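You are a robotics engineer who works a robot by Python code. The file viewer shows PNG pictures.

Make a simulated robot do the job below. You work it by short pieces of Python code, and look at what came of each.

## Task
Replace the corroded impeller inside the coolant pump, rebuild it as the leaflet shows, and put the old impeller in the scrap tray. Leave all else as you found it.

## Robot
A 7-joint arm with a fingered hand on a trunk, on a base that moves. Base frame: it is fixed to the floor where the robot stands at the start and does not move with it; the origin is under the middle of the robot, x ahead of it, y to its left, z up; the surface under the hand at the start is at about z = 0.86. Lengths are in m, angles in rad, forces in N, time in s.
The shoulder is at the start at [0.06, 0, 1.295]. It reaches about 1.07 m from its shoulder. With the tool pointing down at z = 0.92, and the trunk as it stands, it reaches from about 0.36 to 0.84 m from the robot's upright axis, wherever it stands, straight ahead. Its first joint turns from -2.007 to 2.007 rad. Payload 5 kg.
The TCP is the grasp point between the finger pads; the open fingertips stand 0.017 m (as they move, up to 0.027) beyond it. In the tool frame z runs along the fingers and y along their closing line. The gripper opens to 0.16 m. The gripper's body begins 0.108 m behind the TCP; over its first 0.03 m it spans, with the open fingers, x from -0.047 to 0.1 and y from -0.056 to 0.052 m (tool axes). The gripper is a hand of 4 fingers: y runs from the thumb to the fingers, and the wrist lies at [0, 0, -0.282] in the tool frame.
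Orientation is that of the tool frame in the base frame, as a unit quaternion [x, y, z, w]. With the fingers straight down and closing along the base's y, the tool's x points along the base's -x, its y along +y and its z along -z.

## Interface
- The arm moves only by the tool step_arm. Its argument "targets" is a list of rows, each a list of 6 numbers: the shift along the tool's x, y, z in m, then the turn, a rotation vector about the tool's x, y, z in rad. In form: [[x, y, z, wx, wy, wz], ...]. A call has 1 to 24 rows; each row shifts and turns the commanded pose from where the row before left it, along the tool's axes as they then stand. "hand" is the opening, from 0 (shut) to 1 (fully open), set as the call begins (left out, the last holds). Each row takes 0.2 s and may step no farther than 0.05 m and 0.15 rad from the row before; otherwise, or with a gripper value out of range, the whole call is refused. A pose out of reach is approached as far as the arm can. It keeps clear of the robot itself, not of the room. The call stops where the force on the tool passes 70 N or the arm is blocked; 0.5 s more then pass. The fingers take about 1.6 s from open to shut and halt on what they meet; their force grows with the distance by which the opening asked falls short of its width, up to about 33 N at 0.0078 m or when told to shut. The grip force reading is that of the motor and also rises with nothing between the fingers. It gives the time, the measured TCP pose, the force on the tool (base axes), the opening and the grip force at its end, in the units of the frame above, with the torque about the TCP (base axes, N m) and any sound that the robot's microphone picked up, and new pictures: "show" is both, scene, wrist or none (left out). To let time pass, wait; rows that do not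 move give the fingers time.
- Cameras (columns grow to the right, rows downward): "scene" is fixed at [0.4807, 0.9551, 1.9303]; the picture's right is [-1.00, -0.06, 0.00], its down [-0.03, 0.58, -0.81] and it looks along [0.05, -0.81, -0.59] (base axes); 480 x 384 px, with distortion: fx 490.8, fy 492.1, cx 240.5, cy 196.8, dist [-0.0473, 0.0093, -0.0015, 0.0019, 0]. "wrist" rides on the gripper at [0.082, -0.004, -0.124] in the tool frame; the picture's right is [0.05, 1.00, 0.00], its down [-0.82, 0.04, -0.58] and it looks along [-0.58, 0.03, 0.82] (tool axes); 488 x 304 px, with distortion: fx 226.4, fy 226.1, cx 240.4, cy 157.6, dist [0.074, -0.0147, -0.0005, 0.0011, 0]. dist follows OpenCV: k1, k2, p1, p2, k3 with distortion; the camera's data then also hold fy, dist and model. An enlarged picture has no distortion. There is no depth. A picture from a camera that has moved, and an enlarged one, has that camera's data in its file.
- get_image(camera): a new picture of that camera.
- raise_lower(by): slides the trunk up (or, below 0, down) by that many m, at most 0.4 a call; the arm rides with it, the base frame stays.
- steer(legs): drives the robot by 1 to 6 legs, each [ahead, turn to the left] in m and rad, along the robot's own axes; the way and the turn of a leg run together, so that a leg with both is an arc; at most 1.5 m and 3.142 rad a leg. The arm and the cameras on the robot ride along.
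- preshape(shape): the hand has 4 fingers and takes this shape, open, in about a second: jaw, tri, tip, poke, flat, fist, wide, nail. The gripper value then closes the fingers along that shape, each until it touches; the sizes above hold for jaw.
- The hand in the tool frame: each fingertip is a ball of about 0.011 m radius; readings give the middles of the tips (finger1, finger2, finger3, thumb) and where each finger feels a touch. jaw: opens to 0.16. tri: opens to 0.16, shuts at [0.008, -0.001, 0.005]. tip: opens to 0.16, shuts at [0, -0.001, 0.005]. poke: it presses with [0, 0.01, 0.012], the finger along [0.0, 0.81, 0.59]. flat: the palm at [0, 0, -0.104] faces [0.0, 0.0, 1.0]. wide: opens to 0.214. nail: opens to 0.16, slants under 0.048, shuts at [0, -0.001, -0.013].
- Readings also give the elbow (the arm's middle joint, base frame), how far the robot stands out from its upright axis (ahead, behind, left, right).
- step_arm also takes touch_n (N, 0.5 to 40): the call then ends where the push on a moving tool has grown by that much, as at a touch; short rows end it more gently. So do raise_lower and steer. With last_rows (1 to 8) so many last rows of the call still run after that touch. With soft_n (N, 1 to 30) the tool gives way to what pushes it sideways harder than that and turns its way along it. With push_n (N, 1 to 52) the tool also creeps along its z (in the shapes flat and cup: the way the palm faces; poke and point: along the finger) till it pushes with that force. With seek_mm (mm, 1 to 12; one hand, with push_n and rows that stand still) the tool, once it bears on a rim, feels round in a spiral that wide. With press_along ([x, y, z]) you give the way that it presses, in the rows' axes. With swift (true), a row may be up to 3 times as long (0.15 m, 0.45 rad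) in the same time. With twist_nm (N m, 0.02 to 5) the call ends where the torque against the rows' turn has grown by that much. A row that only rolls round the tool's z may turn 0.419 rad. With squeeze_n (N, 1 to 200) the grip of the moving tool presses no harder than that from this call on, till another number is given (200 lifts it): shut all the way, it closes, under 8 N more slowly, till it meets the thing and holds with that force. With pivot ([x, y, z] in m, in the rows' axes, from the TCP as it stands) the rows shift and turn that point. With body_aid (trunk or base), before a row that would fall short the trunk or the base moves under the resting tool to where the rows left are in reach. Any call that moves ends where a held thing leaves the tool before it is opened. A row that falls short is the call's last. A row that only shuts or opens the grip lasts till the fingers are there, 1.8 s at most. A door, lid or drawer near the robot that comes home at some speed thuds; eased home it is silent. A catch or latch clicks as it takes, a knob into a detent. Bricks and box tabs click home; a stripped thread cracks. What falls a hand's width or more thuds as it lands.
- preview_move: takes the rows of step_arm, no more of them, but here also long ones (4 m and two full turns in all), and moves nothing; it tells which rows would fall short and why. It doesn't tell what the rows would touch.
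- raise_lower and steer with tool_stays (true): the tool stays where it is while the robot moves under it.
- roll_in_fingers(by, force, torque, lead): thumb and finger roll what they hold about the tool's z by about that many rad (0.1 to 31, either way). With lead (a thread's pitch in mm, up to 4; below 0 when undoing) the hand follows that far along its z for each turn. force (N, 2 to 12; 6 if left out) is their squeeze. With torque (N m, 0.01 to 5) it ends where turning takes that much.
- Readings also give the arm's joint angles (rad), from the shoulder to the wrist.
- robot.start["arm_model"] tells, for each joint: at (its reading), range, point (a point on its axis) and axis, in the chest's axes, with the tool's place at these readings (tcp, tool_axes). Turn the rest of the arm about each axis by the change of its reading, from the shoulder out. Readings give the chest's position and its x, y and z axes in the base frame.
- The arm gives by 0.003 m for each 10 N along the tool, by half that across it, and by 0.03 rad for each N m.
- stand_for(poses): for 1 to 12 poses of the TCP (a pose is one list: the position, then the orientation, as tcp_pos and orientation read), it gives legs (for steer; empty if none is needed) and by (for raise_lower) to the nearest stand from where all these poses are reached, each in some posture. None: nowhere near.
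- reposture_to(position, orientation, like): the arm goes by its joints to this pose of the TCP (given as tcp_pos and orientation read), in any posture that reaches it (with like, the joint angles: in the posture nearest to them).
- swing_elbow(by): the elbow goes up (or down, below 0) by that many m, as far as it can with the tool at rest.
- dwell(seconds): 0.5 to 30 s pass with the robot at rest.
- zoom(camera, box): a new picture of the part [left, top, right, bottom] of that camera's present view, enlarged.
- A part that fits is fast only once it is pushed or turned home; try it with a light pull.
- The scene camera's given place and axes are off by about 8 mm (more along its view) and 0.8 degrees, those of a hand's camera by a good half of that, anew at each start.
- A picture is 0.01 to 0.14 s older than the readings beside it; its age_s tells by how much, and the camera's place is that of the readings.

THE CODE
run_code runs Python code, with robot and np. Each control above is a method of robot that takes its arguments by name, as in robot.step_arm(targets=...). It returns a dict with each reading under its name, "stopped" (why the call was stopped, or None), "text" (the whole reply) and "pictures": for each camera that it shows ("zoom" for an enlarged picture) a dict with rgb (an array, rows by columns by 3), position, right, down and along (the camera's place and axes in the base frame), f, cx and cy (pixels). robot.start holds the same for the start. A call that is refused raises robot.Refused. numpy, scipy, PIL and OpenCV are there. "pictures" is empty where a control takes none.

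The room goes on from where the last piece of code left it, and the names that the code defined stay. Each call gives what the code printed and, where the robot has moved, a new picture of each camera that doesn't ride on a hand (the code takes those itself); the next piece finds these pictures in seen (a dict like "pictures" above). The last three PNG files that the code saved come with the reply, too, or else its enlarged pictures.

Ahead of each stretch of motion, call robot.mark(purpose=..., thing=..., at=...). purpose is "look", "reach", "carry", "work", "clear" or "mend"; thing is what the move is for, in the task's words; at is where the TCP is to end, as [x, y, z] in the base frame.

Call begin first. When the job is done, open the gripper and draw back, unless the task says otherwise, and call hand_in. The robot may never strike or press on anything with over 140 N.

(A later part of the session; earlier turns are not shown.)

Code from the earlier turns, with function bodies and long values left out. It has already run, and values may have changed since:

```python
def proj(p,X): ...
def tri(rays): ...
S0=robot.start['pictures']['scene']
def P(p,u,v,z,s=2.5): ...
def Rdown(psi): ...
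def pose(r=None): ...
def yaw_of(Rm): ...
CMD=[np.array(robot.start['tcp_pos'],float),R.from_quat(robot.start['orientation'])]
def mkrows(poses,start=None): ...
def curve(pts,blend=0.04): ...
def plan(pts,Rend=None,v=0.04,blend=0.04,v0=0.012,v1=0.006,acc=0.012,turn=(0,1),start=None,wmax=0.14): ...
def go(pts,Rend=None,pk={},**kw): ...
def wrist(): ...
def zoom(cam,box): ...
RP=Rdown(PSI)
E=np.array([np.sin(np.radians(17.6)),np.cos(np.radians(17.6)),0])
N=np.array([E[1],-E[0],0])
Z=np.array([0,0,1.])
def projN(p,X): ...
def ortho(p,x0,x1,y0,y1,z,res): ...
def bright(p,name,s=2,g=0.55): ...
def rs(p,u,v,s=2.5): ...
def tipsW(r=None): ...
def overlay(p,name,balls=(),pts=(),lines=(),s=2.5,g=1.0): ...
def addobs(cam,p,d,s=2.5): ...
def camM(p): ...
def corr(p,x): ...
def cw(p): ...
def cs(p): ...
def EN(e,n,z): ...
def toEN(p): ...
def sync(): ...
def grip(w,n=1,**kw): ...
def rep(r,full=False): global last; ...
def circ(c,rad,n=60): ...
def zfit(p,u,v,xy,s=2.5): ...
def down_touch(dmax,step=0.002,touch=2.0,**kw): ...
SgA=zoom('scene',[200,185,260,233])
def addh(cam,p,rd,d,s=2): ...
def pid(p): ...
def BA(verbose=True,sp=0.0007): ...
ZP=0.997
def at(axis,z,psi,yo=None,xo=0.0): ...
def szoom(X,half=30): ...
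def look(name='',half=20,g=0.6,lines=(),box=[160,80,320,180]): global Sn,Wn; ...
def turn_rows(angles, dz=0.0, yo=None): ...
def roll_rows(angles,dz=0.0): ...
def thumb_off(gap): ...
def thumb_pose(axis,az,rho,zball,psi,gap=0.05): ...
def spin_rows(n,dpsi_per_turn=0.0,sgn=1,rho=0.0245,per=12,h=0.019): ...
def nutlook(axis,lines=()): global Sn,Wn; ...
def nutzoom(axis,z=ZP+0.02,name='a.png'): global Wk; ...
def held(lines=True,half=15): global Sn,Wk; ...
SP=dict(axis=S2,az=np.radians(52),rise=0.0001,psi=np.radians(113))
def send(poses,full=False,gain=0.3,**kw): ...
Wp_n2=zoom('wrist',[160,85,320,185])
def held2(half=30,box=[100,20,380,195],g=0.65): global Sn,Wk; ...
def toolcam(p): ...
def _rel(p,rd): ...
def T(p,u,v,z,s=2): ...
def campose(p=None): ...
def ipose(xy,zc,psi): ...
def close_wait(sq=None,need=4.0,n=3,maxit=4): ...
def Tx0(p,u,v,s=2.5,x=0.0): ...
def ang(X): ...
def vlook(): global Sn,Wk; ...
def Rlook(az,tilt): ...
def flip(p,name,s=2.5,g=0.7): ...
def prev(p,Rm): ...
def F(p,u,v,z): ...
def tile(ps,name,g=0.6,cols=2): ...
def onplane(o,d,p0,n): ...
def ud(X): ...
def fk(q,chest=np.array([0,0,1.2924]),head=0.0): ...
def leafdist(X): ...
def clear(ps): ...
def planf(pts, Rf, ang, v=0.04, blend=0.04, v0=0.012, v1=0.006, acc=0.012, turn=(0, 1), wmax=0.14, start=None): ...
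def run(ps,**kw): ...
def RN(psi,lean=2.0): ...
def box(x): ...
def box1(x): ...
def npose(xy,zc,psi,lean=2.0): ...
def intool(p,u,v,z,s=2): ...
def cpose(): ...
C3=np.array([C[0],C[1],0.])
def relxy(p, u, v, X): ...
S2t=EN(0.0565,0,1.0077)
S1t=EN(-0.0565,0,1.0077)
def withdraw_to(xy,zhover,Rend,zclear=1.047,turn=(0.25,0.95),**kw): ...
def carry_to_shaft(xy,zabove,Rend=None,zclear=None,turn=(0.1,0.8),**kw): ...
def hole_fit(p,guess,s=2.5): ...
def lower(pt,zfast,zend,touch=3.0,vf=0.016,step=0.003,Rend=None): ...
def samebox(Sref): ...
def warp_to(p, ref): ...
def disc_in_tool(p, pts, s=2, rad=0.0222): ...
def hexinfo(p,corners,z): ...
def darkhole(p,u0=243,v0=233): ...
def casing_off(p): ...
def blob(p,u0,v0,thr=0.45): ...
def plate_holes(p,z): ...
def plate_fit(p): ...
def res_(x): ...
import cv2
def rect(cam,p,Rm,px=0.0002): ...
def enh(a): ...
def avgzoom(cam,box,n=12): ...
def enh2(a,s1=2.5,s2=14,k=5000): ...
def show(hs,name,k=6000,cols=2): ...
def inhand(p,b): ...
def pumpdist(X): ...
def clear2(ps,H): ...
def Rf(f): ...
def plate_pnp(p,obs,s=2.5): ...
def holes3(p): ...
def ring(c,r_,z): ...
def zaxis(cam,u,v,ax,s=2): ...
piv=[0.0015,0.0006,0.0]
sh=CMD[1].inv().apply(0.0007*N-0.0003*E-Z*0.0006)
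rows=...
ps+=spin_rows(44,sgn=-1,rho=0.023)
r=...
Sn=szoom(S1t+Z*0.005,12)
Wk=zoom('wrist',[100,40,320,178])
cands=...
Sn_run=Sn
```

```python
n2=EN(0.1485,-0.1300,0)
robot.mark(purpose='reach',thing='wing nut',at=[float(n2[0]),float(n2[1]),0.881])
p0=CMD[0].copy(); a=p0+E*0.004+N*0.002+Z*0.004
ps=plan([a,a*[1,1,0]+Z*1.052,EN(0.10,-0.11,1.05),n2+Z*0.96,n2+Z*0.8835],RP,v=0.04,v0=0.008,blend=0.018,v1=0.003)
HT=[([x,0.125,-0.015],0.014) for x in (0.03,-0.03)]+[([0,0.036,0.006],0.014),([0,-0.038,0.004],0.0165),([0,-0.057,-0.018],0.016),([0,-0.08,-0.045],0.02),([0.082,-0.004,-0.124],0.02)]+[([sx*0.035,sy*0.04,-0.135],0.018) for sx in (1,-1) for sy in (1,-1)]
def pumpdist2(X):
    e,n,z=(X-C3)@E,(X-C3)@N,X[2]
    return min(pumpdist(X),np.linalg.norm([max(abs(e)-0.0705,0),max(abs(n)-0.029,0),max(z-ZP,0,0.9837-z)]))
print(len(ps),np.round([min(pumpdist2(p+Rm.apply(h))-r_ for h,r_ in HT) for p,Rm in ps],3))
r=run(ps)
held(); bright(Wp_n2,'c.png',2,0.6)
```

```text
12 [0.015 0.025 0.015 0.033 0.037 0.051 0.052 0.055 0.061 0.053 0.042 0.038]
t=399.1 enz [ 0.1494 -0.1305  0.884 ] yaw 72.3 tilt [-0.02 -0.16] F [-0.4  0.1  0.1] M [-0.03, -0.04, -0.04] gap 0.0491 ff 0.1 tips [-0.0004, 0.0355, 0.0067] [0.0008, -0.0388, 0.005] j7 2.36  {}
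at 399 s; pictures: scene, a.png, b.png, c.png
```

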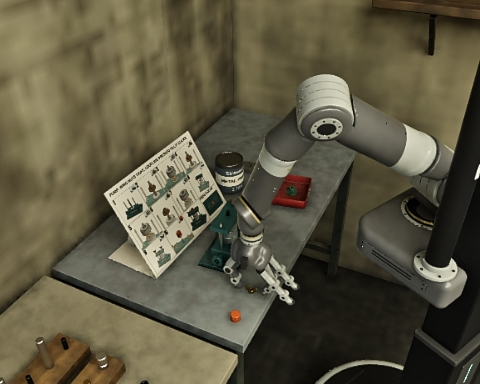

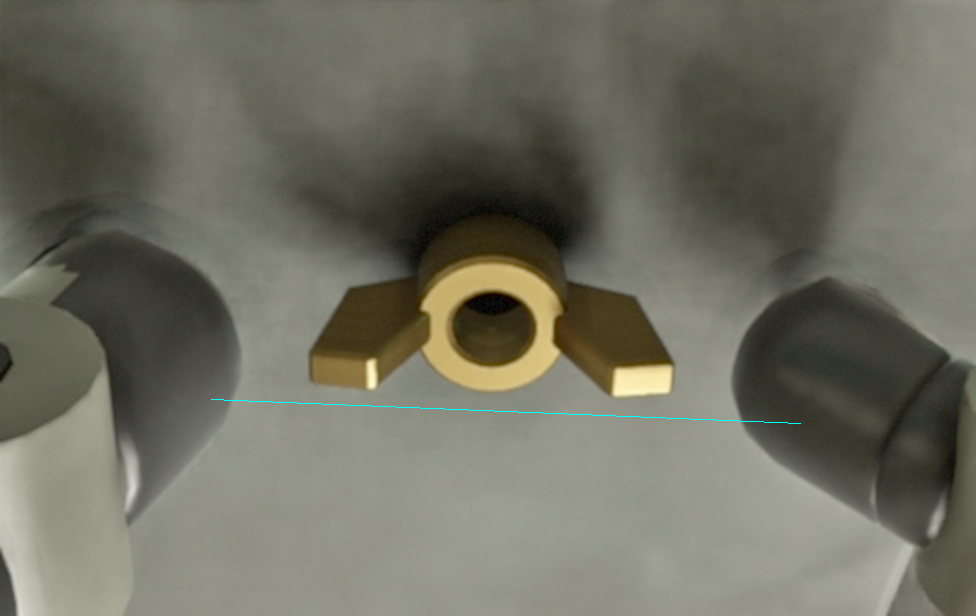

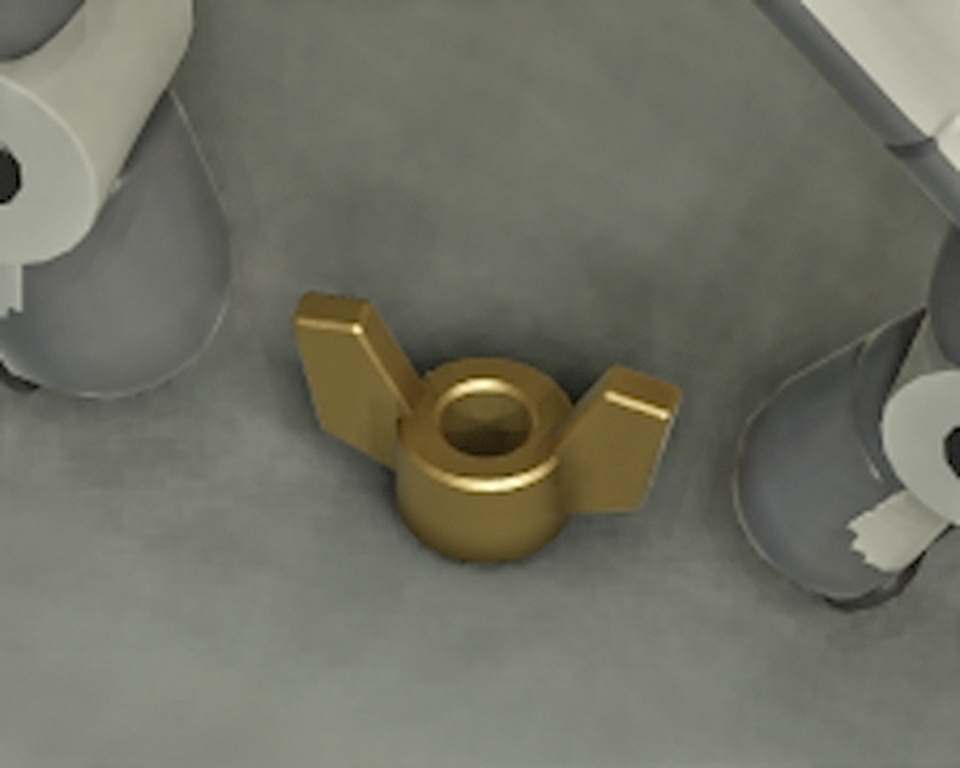

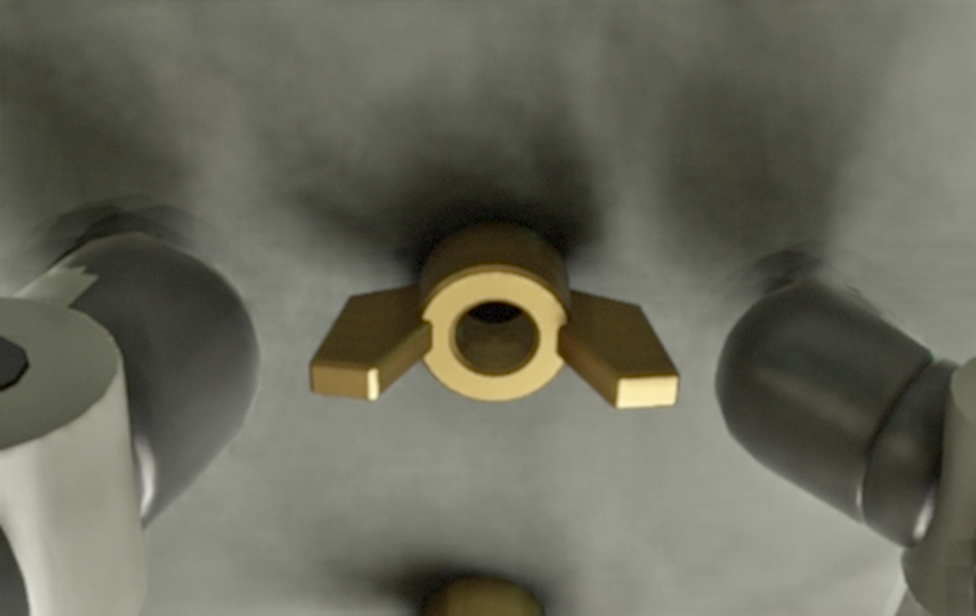

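```python
r=send([(CMD[0]+CMD[1].apply([0,-0.0002,0.0026]),CMD[1])]*2,hand=0.045/0.16)
r=grip(0.024,n=3,squeeze_n=7)
held(); Wg_n2=Wk
def nut_in_hand(p):
    # shift of the nut against the first nut's picture, by template match
    a=cv2.cvtColor(Wg_n2ref['rgb'],cv2.COLOR_RGB2GRAY)[125:210,175:320]; b=cv2.cvtColor(p['rgb'],cv2.COLOR_RGB2GRAY)
    m=cv2.matchTemplate(b[105:230,155:340],a,cv2.TM_CCOEFF_NORMED); v,u=np.unravel_index(m.argmax(),m.shape); return (u-20)*2,(v-20)*2,m.max()
Wg_n2ref=Wp_n2; du,dv,sc=nut_in_hand(Wk); print(du,dv,sc)
ok=r.get('touch') and r['touch'][1] and r['touch'][3] and 0.031<r['finger_gap']<0.036 and abs(dv)<12 and sc>0.7
if ok:
    noff=T(Wk,495+du,337+dv,0.0115)*[1,1,0]; print(noff)
    Rs=Rdown(np.radians(110)); pt=S2t*[1,1,0]-Rs.apply(noff)
    robot.mark(purpose='carry',thing='wing nut',at=[float(pt[0]),float(pt[1]),1.024])
    p0=CMD[0].copy()
    r=go([p0+Z*0.09,EN(0.12,-0.09,1.048),pt+E*0.005-N*0.005+Z*1.048,pt+Z*1.0335],Rs,pk=dict(v=0.035,v0=0.006,blend=0.02,v1=0.003,acc=0.008,turn=(0.3,0.9)))
    held(half=12)
```

```text
t=399.9 enz [ 0.1477 -0.1285  0.88  ] yaw 72.3 tilt [ 0.04 -0.25] F [ 0.8 -0.1  0. ] M [0.0, 0.01, -0.02] gap 0.0449 ff 0.1 tips [0.0006, 0.0314, 0.0058] [-0.0007, -0.0344, 0.0037] j7 2.36  {}
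t=401.6 enz [ 0.1477 -0.1285  0.8799] yaw 72.3 tilt [ 0.04 -0.25] F [ 0.1 -0.  -0.1] M [0.01, -0.04, 0.01] gap 0.034 ff 6.7 tips [-0.0004, 0.0258, 0.006] [-0.0004, -0.0293, 0.0039] j7 2.36  {'touch': [None, [-0.0002, 0.0176, 0.0037], None, [-0.0007, -0.0188, 0.0022]]}
-4 12 0.9824019
at 402 s; pictures: scene, a.png, b.png
```

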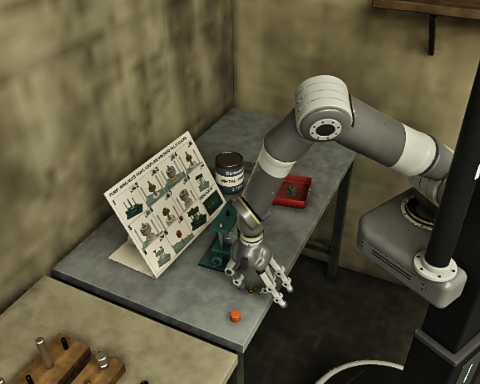

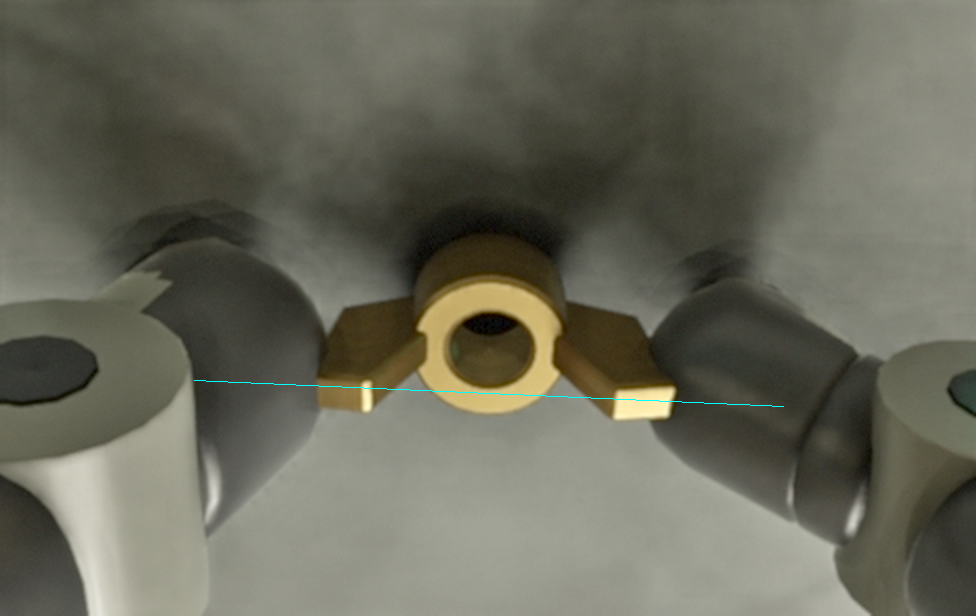

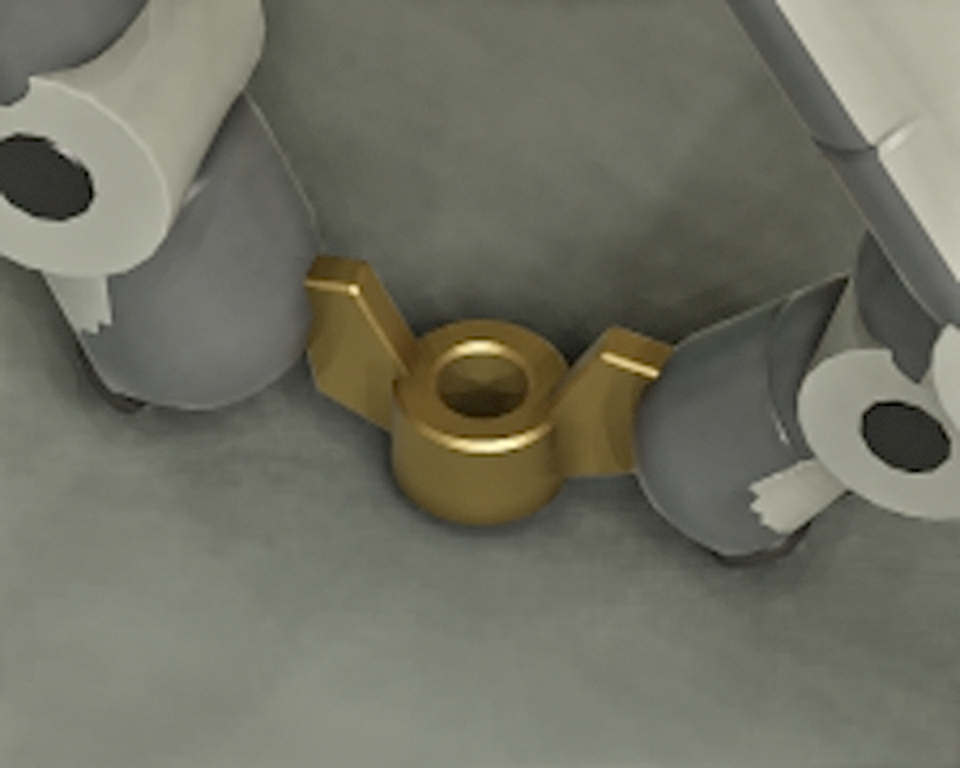

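```python
noff=T(Wk,491,349,0.0112)*[1,1,0]; print(noff)
Rs=Rdown(np.radians(110)); pt=S2t*[1,1,0]-Rs.apply(noff)
robot.mark(purpose='carry',thing='wing nut',at=[float(pt[0]),float(pt[1]),1.024])
p0=CMD[0].copy()
r=go([p0+Z*0.09,EN(0.12,-0.09,1.048),pt+E*0.005-N*0.005+Z*1.048,pt+Z*1.0335],Rs,pk=dict(v=0.035,v0=0.006,blend=0.02,v1=0.003,acc=0.008,turn=(0.3,0.9)))
held(half=12)
```

```text
[0.0002 0.0002 0.    ]
t=404.6 enz [0.0575 0.0006 1.0343] yaw 110.2 tilt [0.11 0.03] F [-0.3  0.3 -0.3] M [0.01, -0.02, 0.03] gap 0.0338 ff 7.0 tips [-0.0004, 0.0258, 0.006] [-0.0004, -0.0293, 0.0039] j7 1.84  {'touch': [None, [0.0013, 0.0187, 0.0042], None, [0.0001, -0.0185, 0.0017]]}
at 405 s; pictures: scene, a.png, b.png
```

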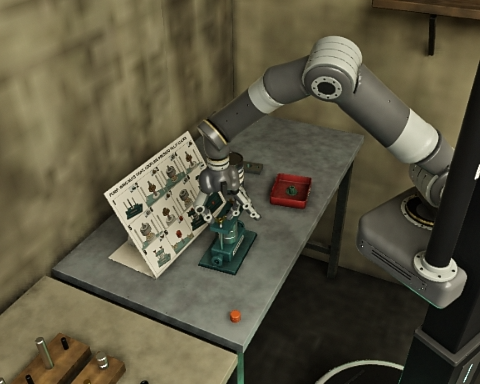

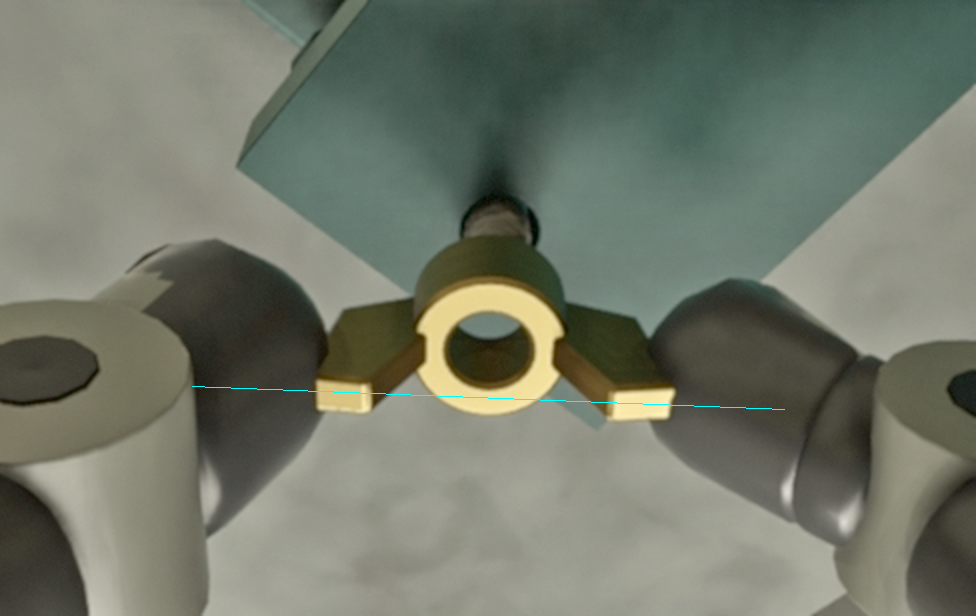

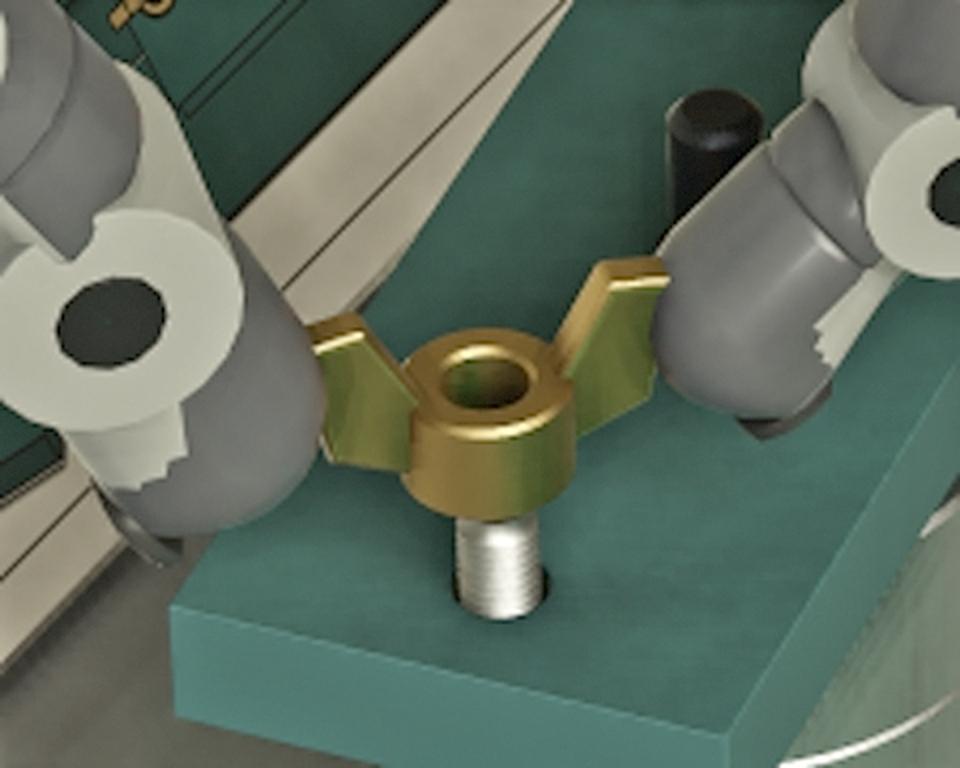

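```python
q,Rq=campose(Wk); w=cw(Wk); s_=cs(Sn)
Xb,r1=tri([rs(w,489,349,2),rs(s_,486,377,2)]); Xs,r2=tri([rs(w,498,232,2),rs(s_,500,594,2)])
ft=P(w,498,232,ZP,2); na=q+Rq.apply(noff)
print('boss',toEN(Xb),r1,'foot',toEN(Xs),r2,'wrist foot',toEN(ft),'axis',toEN(na),'cmd',toEN(CMD[0]))
d=(0.5*(Xs-Xb)+0.5*(ft-na))*[1,1,0]; print('shift',d@E,d@N)
if np.linalg.norm(d)<0.003:
    p0=CMD[0]+d
    r=send([(np.array([p0[0],p0[1],z]),CMD[1]) for z in (1.033,1.0305,1.028,1.026,1.0245,1.023,1.022)],touch_n=2.0)
    held(half=12); Sn=szoom(S2t+Z*0.005,12); bright(Sn,'b.png',2,0.6)
```

```text
boss [0.0574 0.0006 1.0241] [0.00022753609362343957, 0.0002275360936234059] foot [0.0566 0.0001 0.997 ] [2.2388931480064376e-05, 2.2388931479990593e-05] wrist foot [0.0566 0.0001 0.997 ] axis [ 0.0581 -0.      1.0337] cmd [0.057  0.0002 1.0337]
shift -0.0011261290616190523 -0.00021814734542744205
t=406.6 enz [0.0561 0.0002 1.0241] yaw 110.2 tilt [0. 0.] F [ 1.4 -0.8 -0.5] M [0.03, -0.02, 0.01] gap 0.0338 ff 6.9 tips [-0.0004, 0.0258, 0.006] [-0.0004, -0.0293, 0.0039] j7 1.83 STOP:stopped in row 7: the force on the tool changed by as much as was asked; the commanded pose now lies on the row's line, as far along as the tool got {'touch': [None, [0.0001, 0.0179, 0.0032], None, [-0.0002, -0.0191, 0.0019]], 'stopped in row 7': "the force on the tool changed by as much as was asked; the commanded pose now lies on the row's line, as far along as the tool got"}
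   >> stopped in row 7: the force on the tool changed by as much as was asked; the commanded pose now lies on the row's line, as far along as the tool got
at 407 s; pictures: scene, a.png, b.png
```

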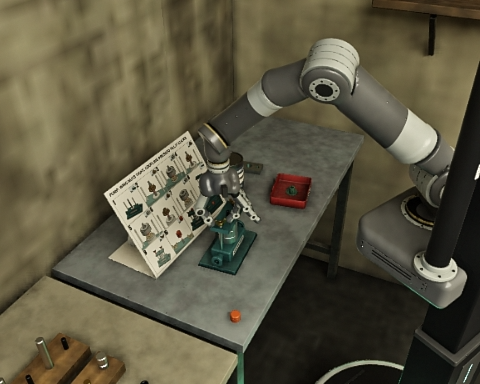

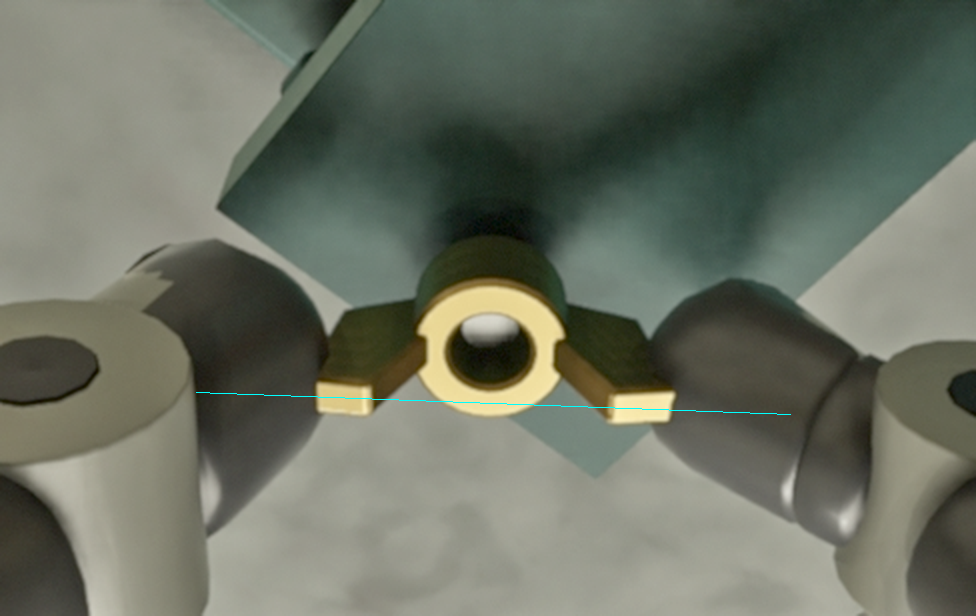

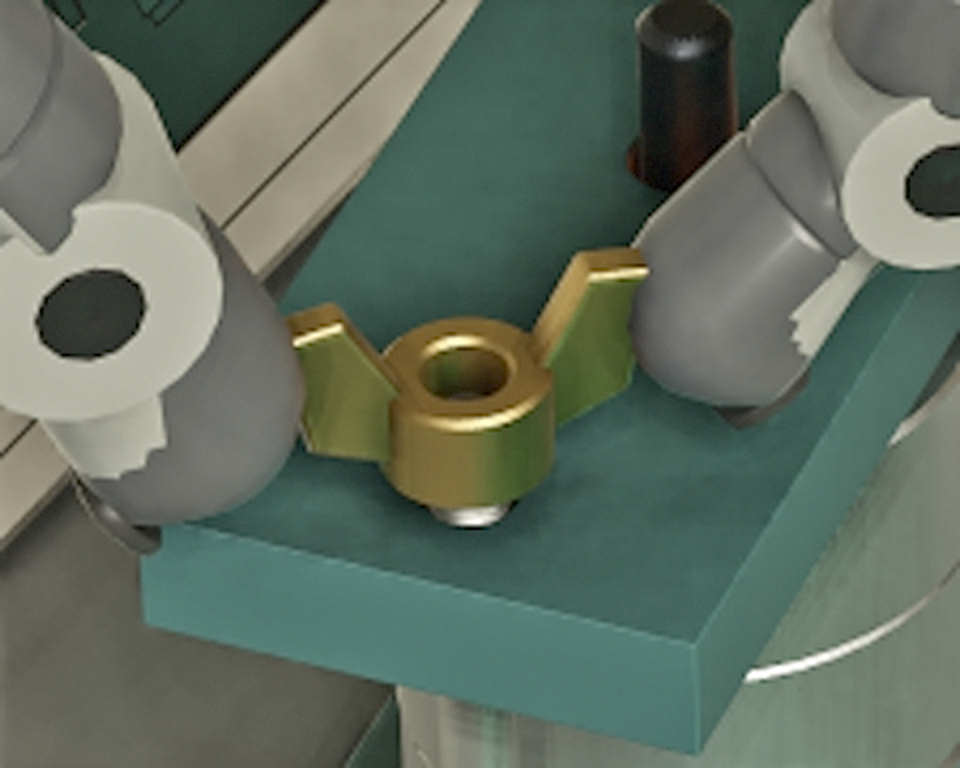

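```python
robot.mark(purpose='work',thing='wing nut',at=[float(S2t[0]),float(S2t[1]),1.022])
print('boss top at start',zaxis(cs(Sn),467,366,S2t))
sh=CMD[1].inv().apply(0.0004*E-0.0002*N-Z*0.0008)
rows=[[float(sh[0]),float(sh[1]),float(sh[2]),0,0,0.1]]+[[0,0,0,0,0,0.187]]*3
r=robot.step_arm(targets=rows,twist_nm=0.25); rep(r); sync()
Sa=szoom(S2t+Z*0.005,12)
r=grip(0.05,n=1,squeeze_n=200)
SP.update(axis=S2t*[1,1,0],az=np.radians(-17.6),rise=0.0061+0.0005,psi=np.radians(72.4))
ps=[]
for rho in (0.035,0.030,0.025): ps+=spin_rows(1,sgn=-1,rho=rho)
ps+=spin_rows(45,sgn=-1,rho=0.023)
r=send(ps[:24])
Sb=szoom(S2t+Z*0.005,12)
if not r['stopped'] and np.linalg.norm(r['ft_force'])<7: r=send(ps[24:])
Sn=szoom(S2t+Z*0.005,12); tile([Sa,Sb,Sn,warp_to(SgA,Sn)],'b.png')
Wk=zoom('wrist',[100,40,320,178]); bright(Wk,'a.png',2,0.6); print(np.degrees(SP['az'])%360,SP['rise'])
```

```text
boss top at start (np.float64(1.0137533972676551), np.float64(0.00013979243824974134))
t=407.9 enz [0.0561 0.0002 1.0238] yaw 72.0 tilt [-0.04  0.25] F [2.1 1.6 0.2] M [0.01, 0.01, 0.05] gap 0.0333 ff 6.7 tips [-0.0004, 0.0258, 0.006] [-0.0004, -0.0293, 0.0039] j7 2.36  {'touch': [None, [-0.0003, 0.0186, 0.0043], None, [-0.0002, -0.0187, 0.0019]]}
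t=409.4 enz [0.0559 0.0001 1.0235] yaw 72.0 tilt [-0.11  0.34] F [0.5 0.3 0.5] M [-0.03, -0.02, 0.0] gap 0.049 ff 0.0 tips [0.0002, 0.0354, 0.0068] [-0.0006, -0.0363, 0.0045] j7 2.36  {}
t=414.7 enz [ 0.0577 -0.0146  1.0236] yaw 72.9 tilt [-0.03 -0.16] F [ 1.6  2.8 -1.7] M [-0.01, 0.04, 0.06] gap 0.053 ff 0.1 tips [0.0002, 0.0354, 0.0068] [-0.0004, -0.0428, 0.0038] j7 2.35  {'touch': [None, None, None, [0.0016, -0.0326, 0.0033]]}
t=420.0 enz [ 0.0576 -0.0162  1.0226] yaw 72.8 tilt [-0.16  0.03] F [1.7 0.5 0.4] M [0.02, 0.01, 0.02] gap 0.0519 ff 0.1 tips [0.0002, 0.0354, 0.0068] [-0.0006, -0.0406, 0.0039] j7 2.35  {'touch': [None, None, None, [0.0083, -0.0336, 0.0038]]}
342.400000000001 0.0016000000000000085
at 420 s; pictures: scene, b.png, a.png
```

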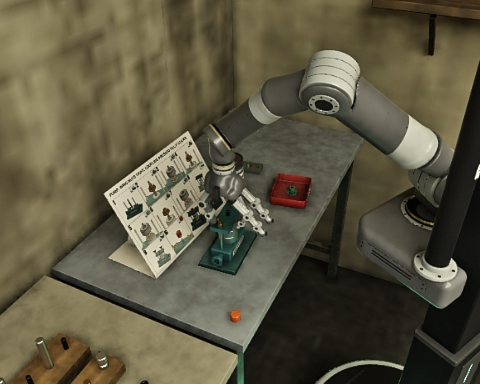

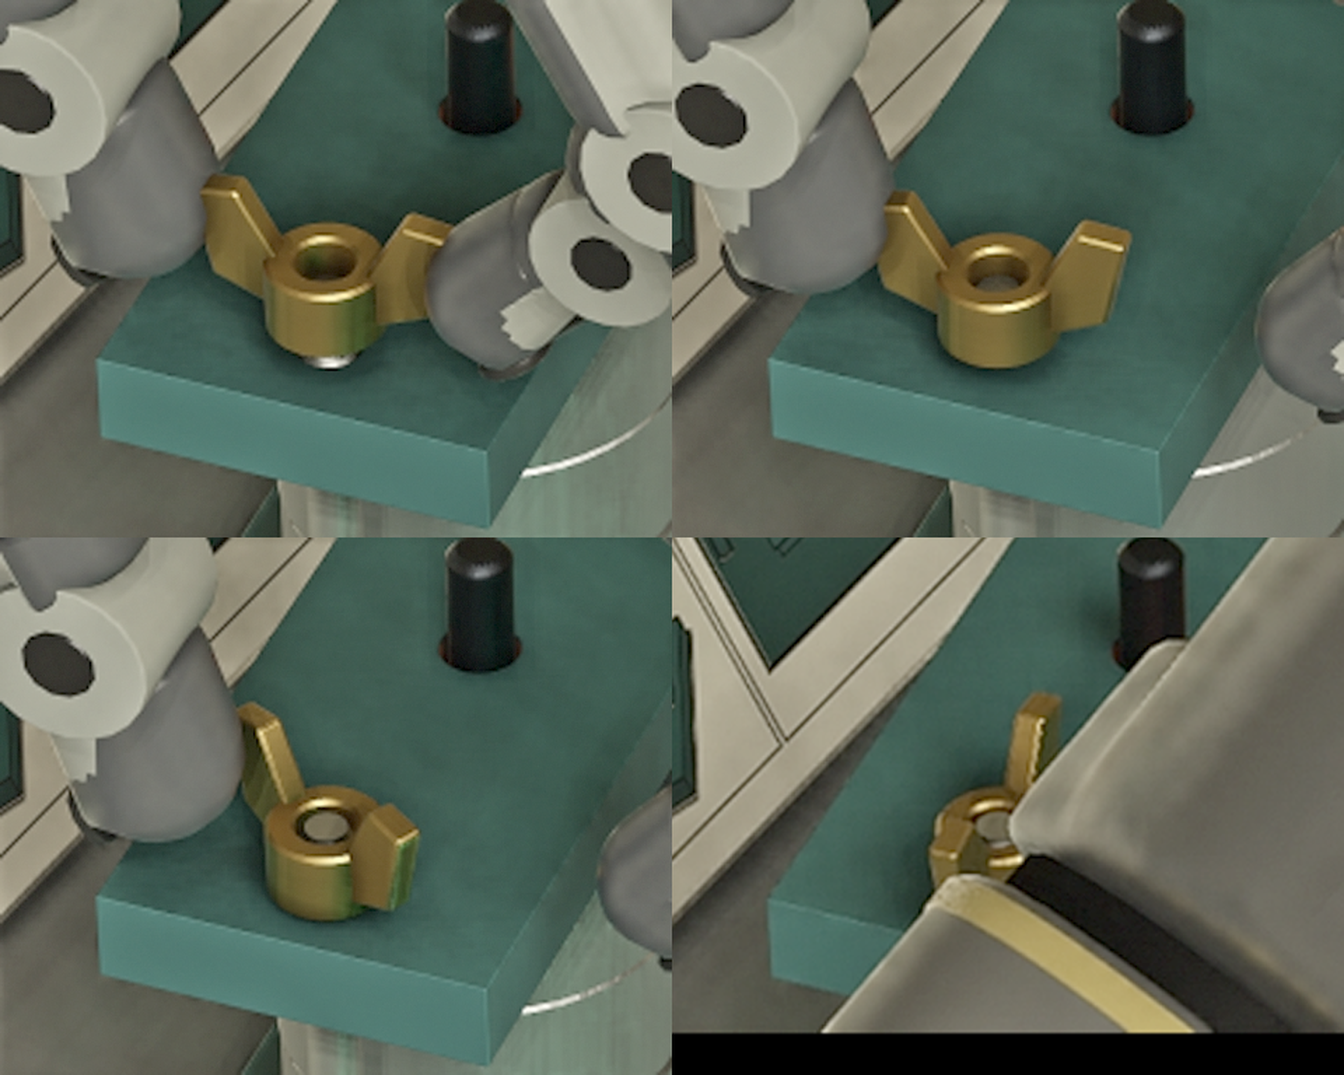

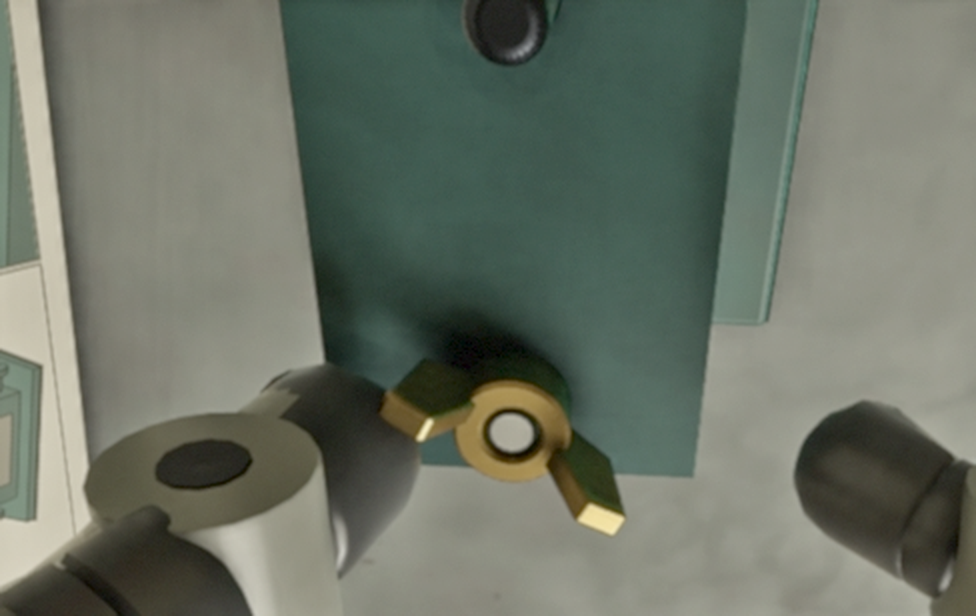

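```python
w=cw(Wk); a,b=P(w,408,417,1.0177,2),P(w,602,518,1.0177,2); print('wings',np.degrees(np.arctan2(*(a-b)[1::-1]))%360)
SP['rise']=0.0012
az0=SP['az']; ps=spin_rows(16,sgn=-1,rho=0.022,per=24)
r=send(ps,touch_n=5.0)
th_=tipsW()[3] if callable(globals().get('tipsW')) else None
p,Rm=pose(); tb=p+Rm.apply(r['fingertips'][3]); print('thumb az',np.degrees(np.arctan2(*(tb-S2t)[1::-1]))%360,np.linalg.norm((tb-S2t)[:2]))
Sn=szoom(S2t+Z*0.005,12); bright(Sn,'b.png',2,0.6)
Wk=zoom('wrist',[100,60,320,198]); bright(Wk,'a.png',2,0.6)
```

```text
wings 312.7985129667508
t=423.7 enz [ 0.0571 -0.0629  1.0203] yaw 72.2 tilt [-0.16  0.02] F [ 0.4 -0.2 -0.3] M [-0.01, 0.03, 0.01] gap 0.0495 ff 0.1 tips [0.0002, 0.0354, 0.0068] [-0.0002, -0.038, 0.0039] j7 2.35 STOP:stopped in row 14: the force on the tool changed by as much as was asked; the commanded pose now lies on the row's line, as far along as the tool got {'stopped in row 14': "the force on the tool changed by as much as was asked; the commanded pose now lies on the row's line, as far along as the tool got"}
   >> stopped in row 14: the force on the tool changed by as much as was asked; the commanded pose now lies on the row's line, as far along as the tool got
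thumb az 161.02625422639866 0.024900198086672418
at 424 s; pictures: scene, b.png, a.png
```

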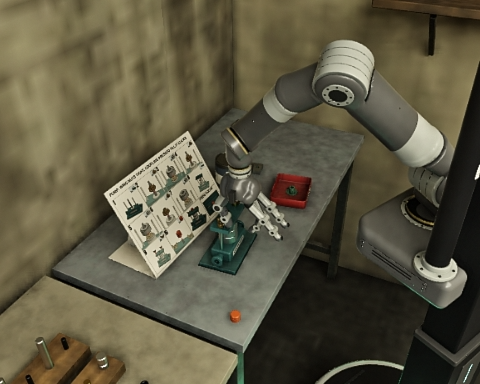

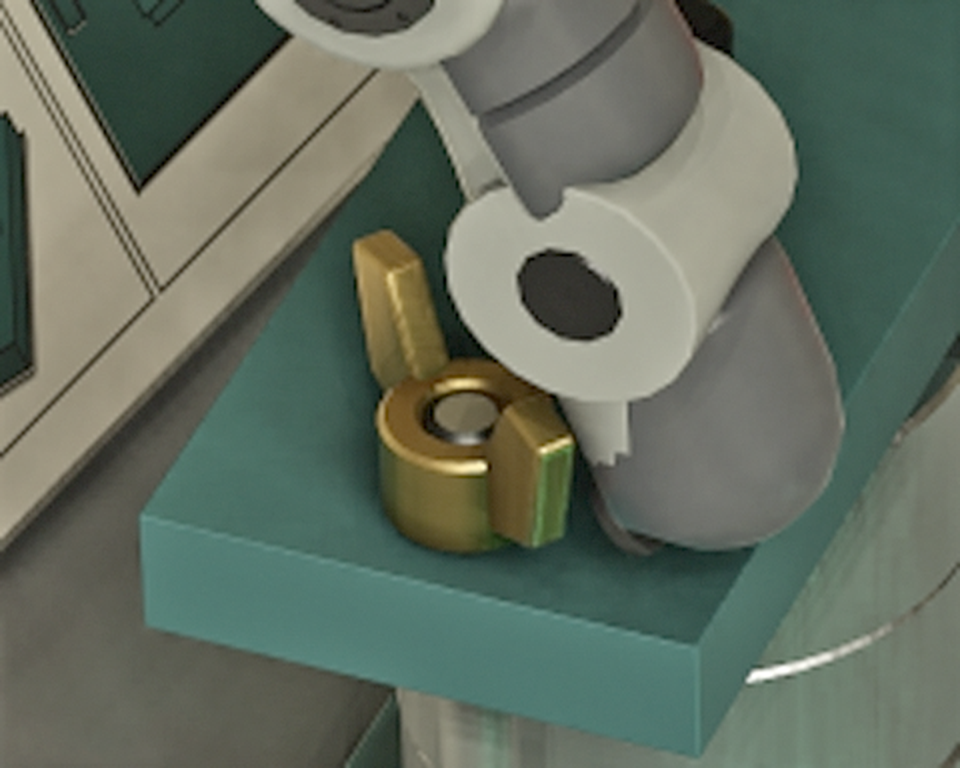

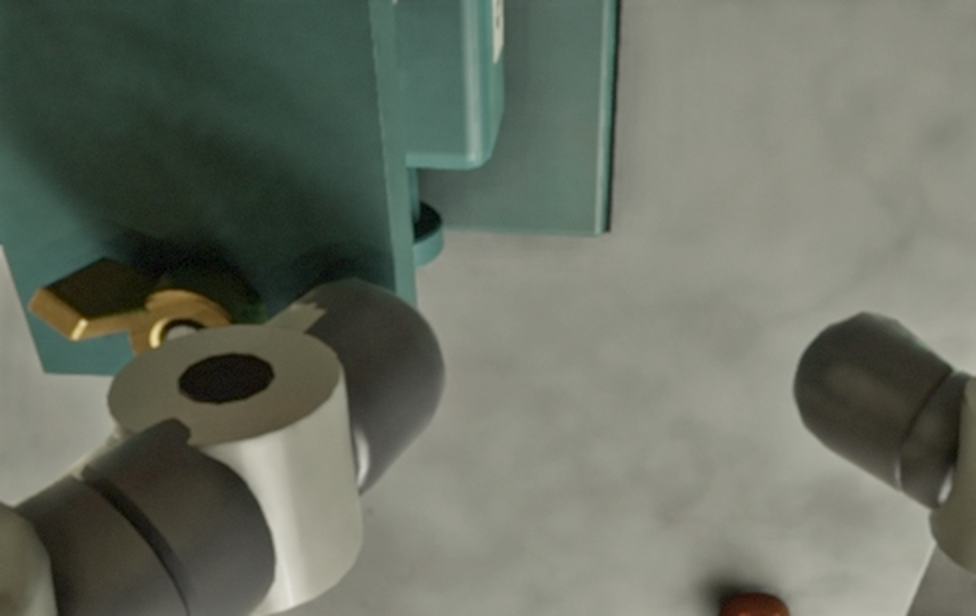

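```python
s_=cs(Sn_run)
wa=P(s_,632,380,1.0182,2)-S1t; w1=np.degrees(np.arctan2(wa[1],wa[0]))%360; print('wing 1',w1)
psiA=w1+55-90+180; print(psiA)
pA,RA=at(S1t,ZP+0.0232,np.radians(psiA))
robot.mark(purpose='reach',thing='wing nut',at=[float(x) for x in pA])
p0=CMD[0].copy()
ps0=plan([p0-N*0.003+Z*0.028],v=0.02,v0=0.012,v1=0.015)
def Rf(f): return Rdown(np.radians(72.3+(psiA-72.3)*f))
ps1=planf([pA*[1,1,0]+Z*1.05],Rf,np.radians(psiA-72.3),v=0.04,v0=0.02,v1=0.02,wmax=0.3,start=ps0[-1])
ps2=plan([pA],RA,v=0.012,v0=0.008,v1=0.003,acc=0.006,start=ps1[-1])
ps=ps0+ps1+[ps1[-1]]+ps2; print(len(ps))
print(robot.preview_move(targets=mkrows(ps))['text'][:200])
r=send(ps,swift=True)
held(half=12); Sn=szoom(S1t+Z*0.005,12); bright(Sn,'b.png',2,0.6)
```

```text
wing 1 155.46779372360243
300.4677937236024
21
every row is in reach
fingertips at the last pose, as now bent (base frame): [[0.665, -0.201, 1.035], [0.604, -0.272, 1.013], [0.696, -0.252, 1.035], [0.542, -0.309, 1.015]]
t=428.1 enz [-0.0544  0.0019  1.019 ] yaw -59.3 tilt [ 0.27 -0.18] F [-0.1  0.8 -0.1] M [-0.01, 0.03, -0.03] gap 0.0501 ff 0.1 tips [0.0002, 0.0354, 0.0068] [-0.0002, -0.0389, 0.0042] j7 -1.14  {}
at 428 s; pictures: scene, a.png, b.png
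```

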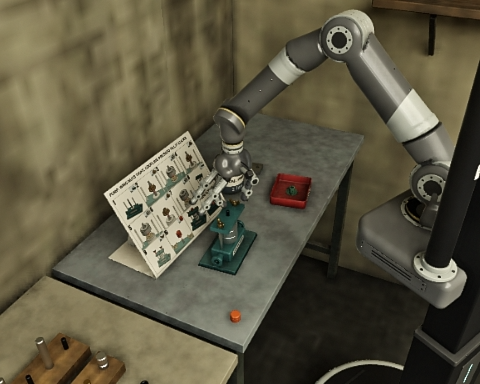

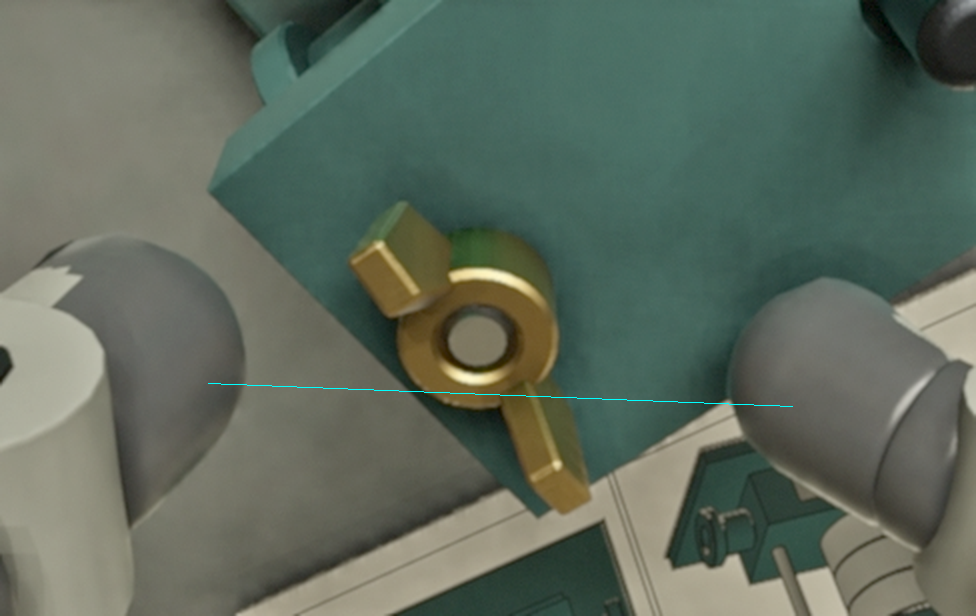

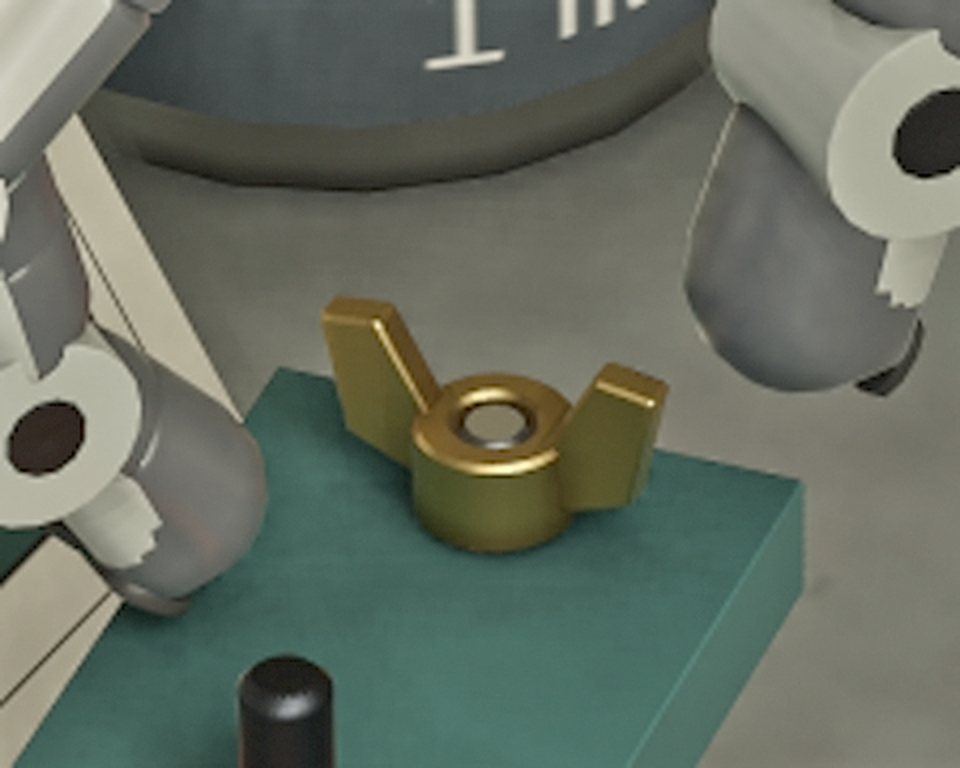

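```python
t=T(Wk,478,340,0.0118); print(t)
robot.mark(purpose='work',thing='wing nut',at=[float(S1t[0]),float(S1t[1]),1.02])
r=send([(CMD[0]+CMD[1].apply([t[0],t[1]+0.001,-0.0005]),CMD[1])]*3,hand=0.0,squeeze_n=10)
r=close_wait(10,need=7,n=1)
held(half=12); Wc=Wk
rows=[[0,0,0,0,0,0.12]]*8+[[0,0,0,0,0,0.07]]*16
r=robot.step_arm(targets=rows,pivot=[0,-0.001,0],twist_nm=0.3); rep(r); sync(); print(r['fingertips'])
held(half=12); Sn=szoom(S1t+Z*0.005,12); bright(Sn,'b.png',2,0.6); bright(Wc,'c.png',2,0.6)
```

```text
[ 0.0009 -0.0012  0.0118]
t=429.2 enz [-0.0556  0.0009  1.0197] yaw -59.4 tilt [ 0.14 -0.09] F [-0.  0.  0.] M [-0.02, 0.0, -0.03] gap 0.0253 ff 0.1 tips [-0.0002, 0.0223, 0.006] [-0.0001, -0.0258, 0.005] j7 -1.14  {}
t=430.1 enz [-0.0554  0.0013  1.0201] yaw -59.4 tilt [ 0.14 -0.09] F [ 0.  -0.1  0.2] M [-0.01, -0.01, 0.01] gap 0.0103 ff 4.5 tips [0.0, 0.0156, 0.006] [0.0007, -0.0178, 0.0041] j7 -1.14  {'touch': [None, [0.0008, 0.008, 0.0117], None, [0.0023, -0.009, 0.0094]]}
t=430.9 enz [-0.0558  0.0003  1.02  ] yaw -59.2 tilt [ 0.14 -0.09] F [0.3 0.4 1. ] M [0.02, 0.0, -0.02] gap 0.0104 ff 5.2 tips [0.0, 0.0156, 0.006] [0.0, -0.0173, 0.0036] j7 -1.14  {'touch': [None, [0.0007, 0.0073, 0.0117], None, [0.0013, -0.0095, 0.0098]]}
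t=431.4 enz [-0.0559  0.0002  1.02  ] yaw -59.2 tilt [ 0.14 -0.09] F [0.7 0.7 1.1] M [0.0, 0.02, -0.01] gap 0.0104 ff 4.8 tips [0.0, 0.0156, 0.006] [0.0, -0.0173, 0.0036] j7 -1.14  {'touch': [None, [0.0003, 0.0083, 0.0108], None, [0.0018, -0.0094, 0.0106]]}
t=431.9 enz [-0.0559  0.0002  1.02  ] yaw -59.2 tilt [ 0.14 -0.09] F [0.  1.1 1.5] M [0.01, -0.03, 0.0] gap 0.0104 ff 4.5 tips [0.0, 0.0156, 0.006] [0.0, -0.0173, 0.0036] j7 -1.14  {'touch': [None, [0.0002, 0.0078, 0.0106], None, [0.0017, -0.009, 0.0105]]}
Traceback (most recent call last):
  File "code170", line 4, in <module>
    r=close_wait(10,need=7,n=1)
  File "code64", line 7, in close_wait
    raise RuntimeError('no grip')
RuntimeError: no grip
at 432 s; pictures: scene
```

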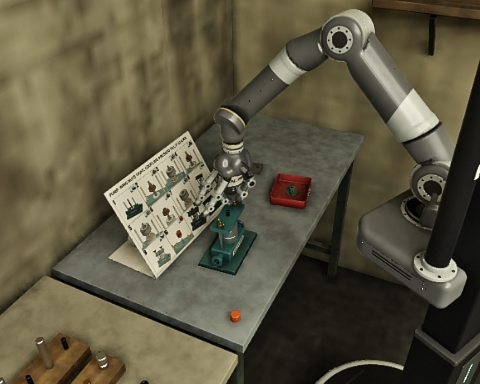

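```python
held(half=12); Wc=Wk
rows=[[0,0,0,0,0,0.12]]*8+[[0,0,0,0,0,0.07]]*16
r=robot.step_arm(targets=rows,pivot=[0,-0.0005,0],twist_nm=0.3); rep(r); sync(); print(r['fingertips'])
held(half=12); Sn=szoom(S1t+Z*0.005,12); bright(Sn,'b.png',2,0.6); bright(Wc,'c.png',2,0.6)
```

```text
t=437.9 enz [-0.0562 -0.0012  1.0204] yaw -178.1 tilt [0.04 0.11] F [-0.8 -2.2  0.8] M [-0.08, -0.01, 0.27] gap 0.0088 ff 10.0 tips [-0.0006, 0.0128, 0.0062] [0.0, -0.0173, 0.0036] j7 0.58  {'touch': [None, [-0.0041, 0.008, 0.0067], None, [0.0076, -0.0105, 0.004]]}
[[0.0294, 0.1055, 0.0004], [-0.0006, 0.0128, 0.0062], [-0.0303, 0.0953, 0.0034], [0.0, -0.0173, 0.0036]]
at 438 s; pictures: scene, a.png, b.png, c.png
```

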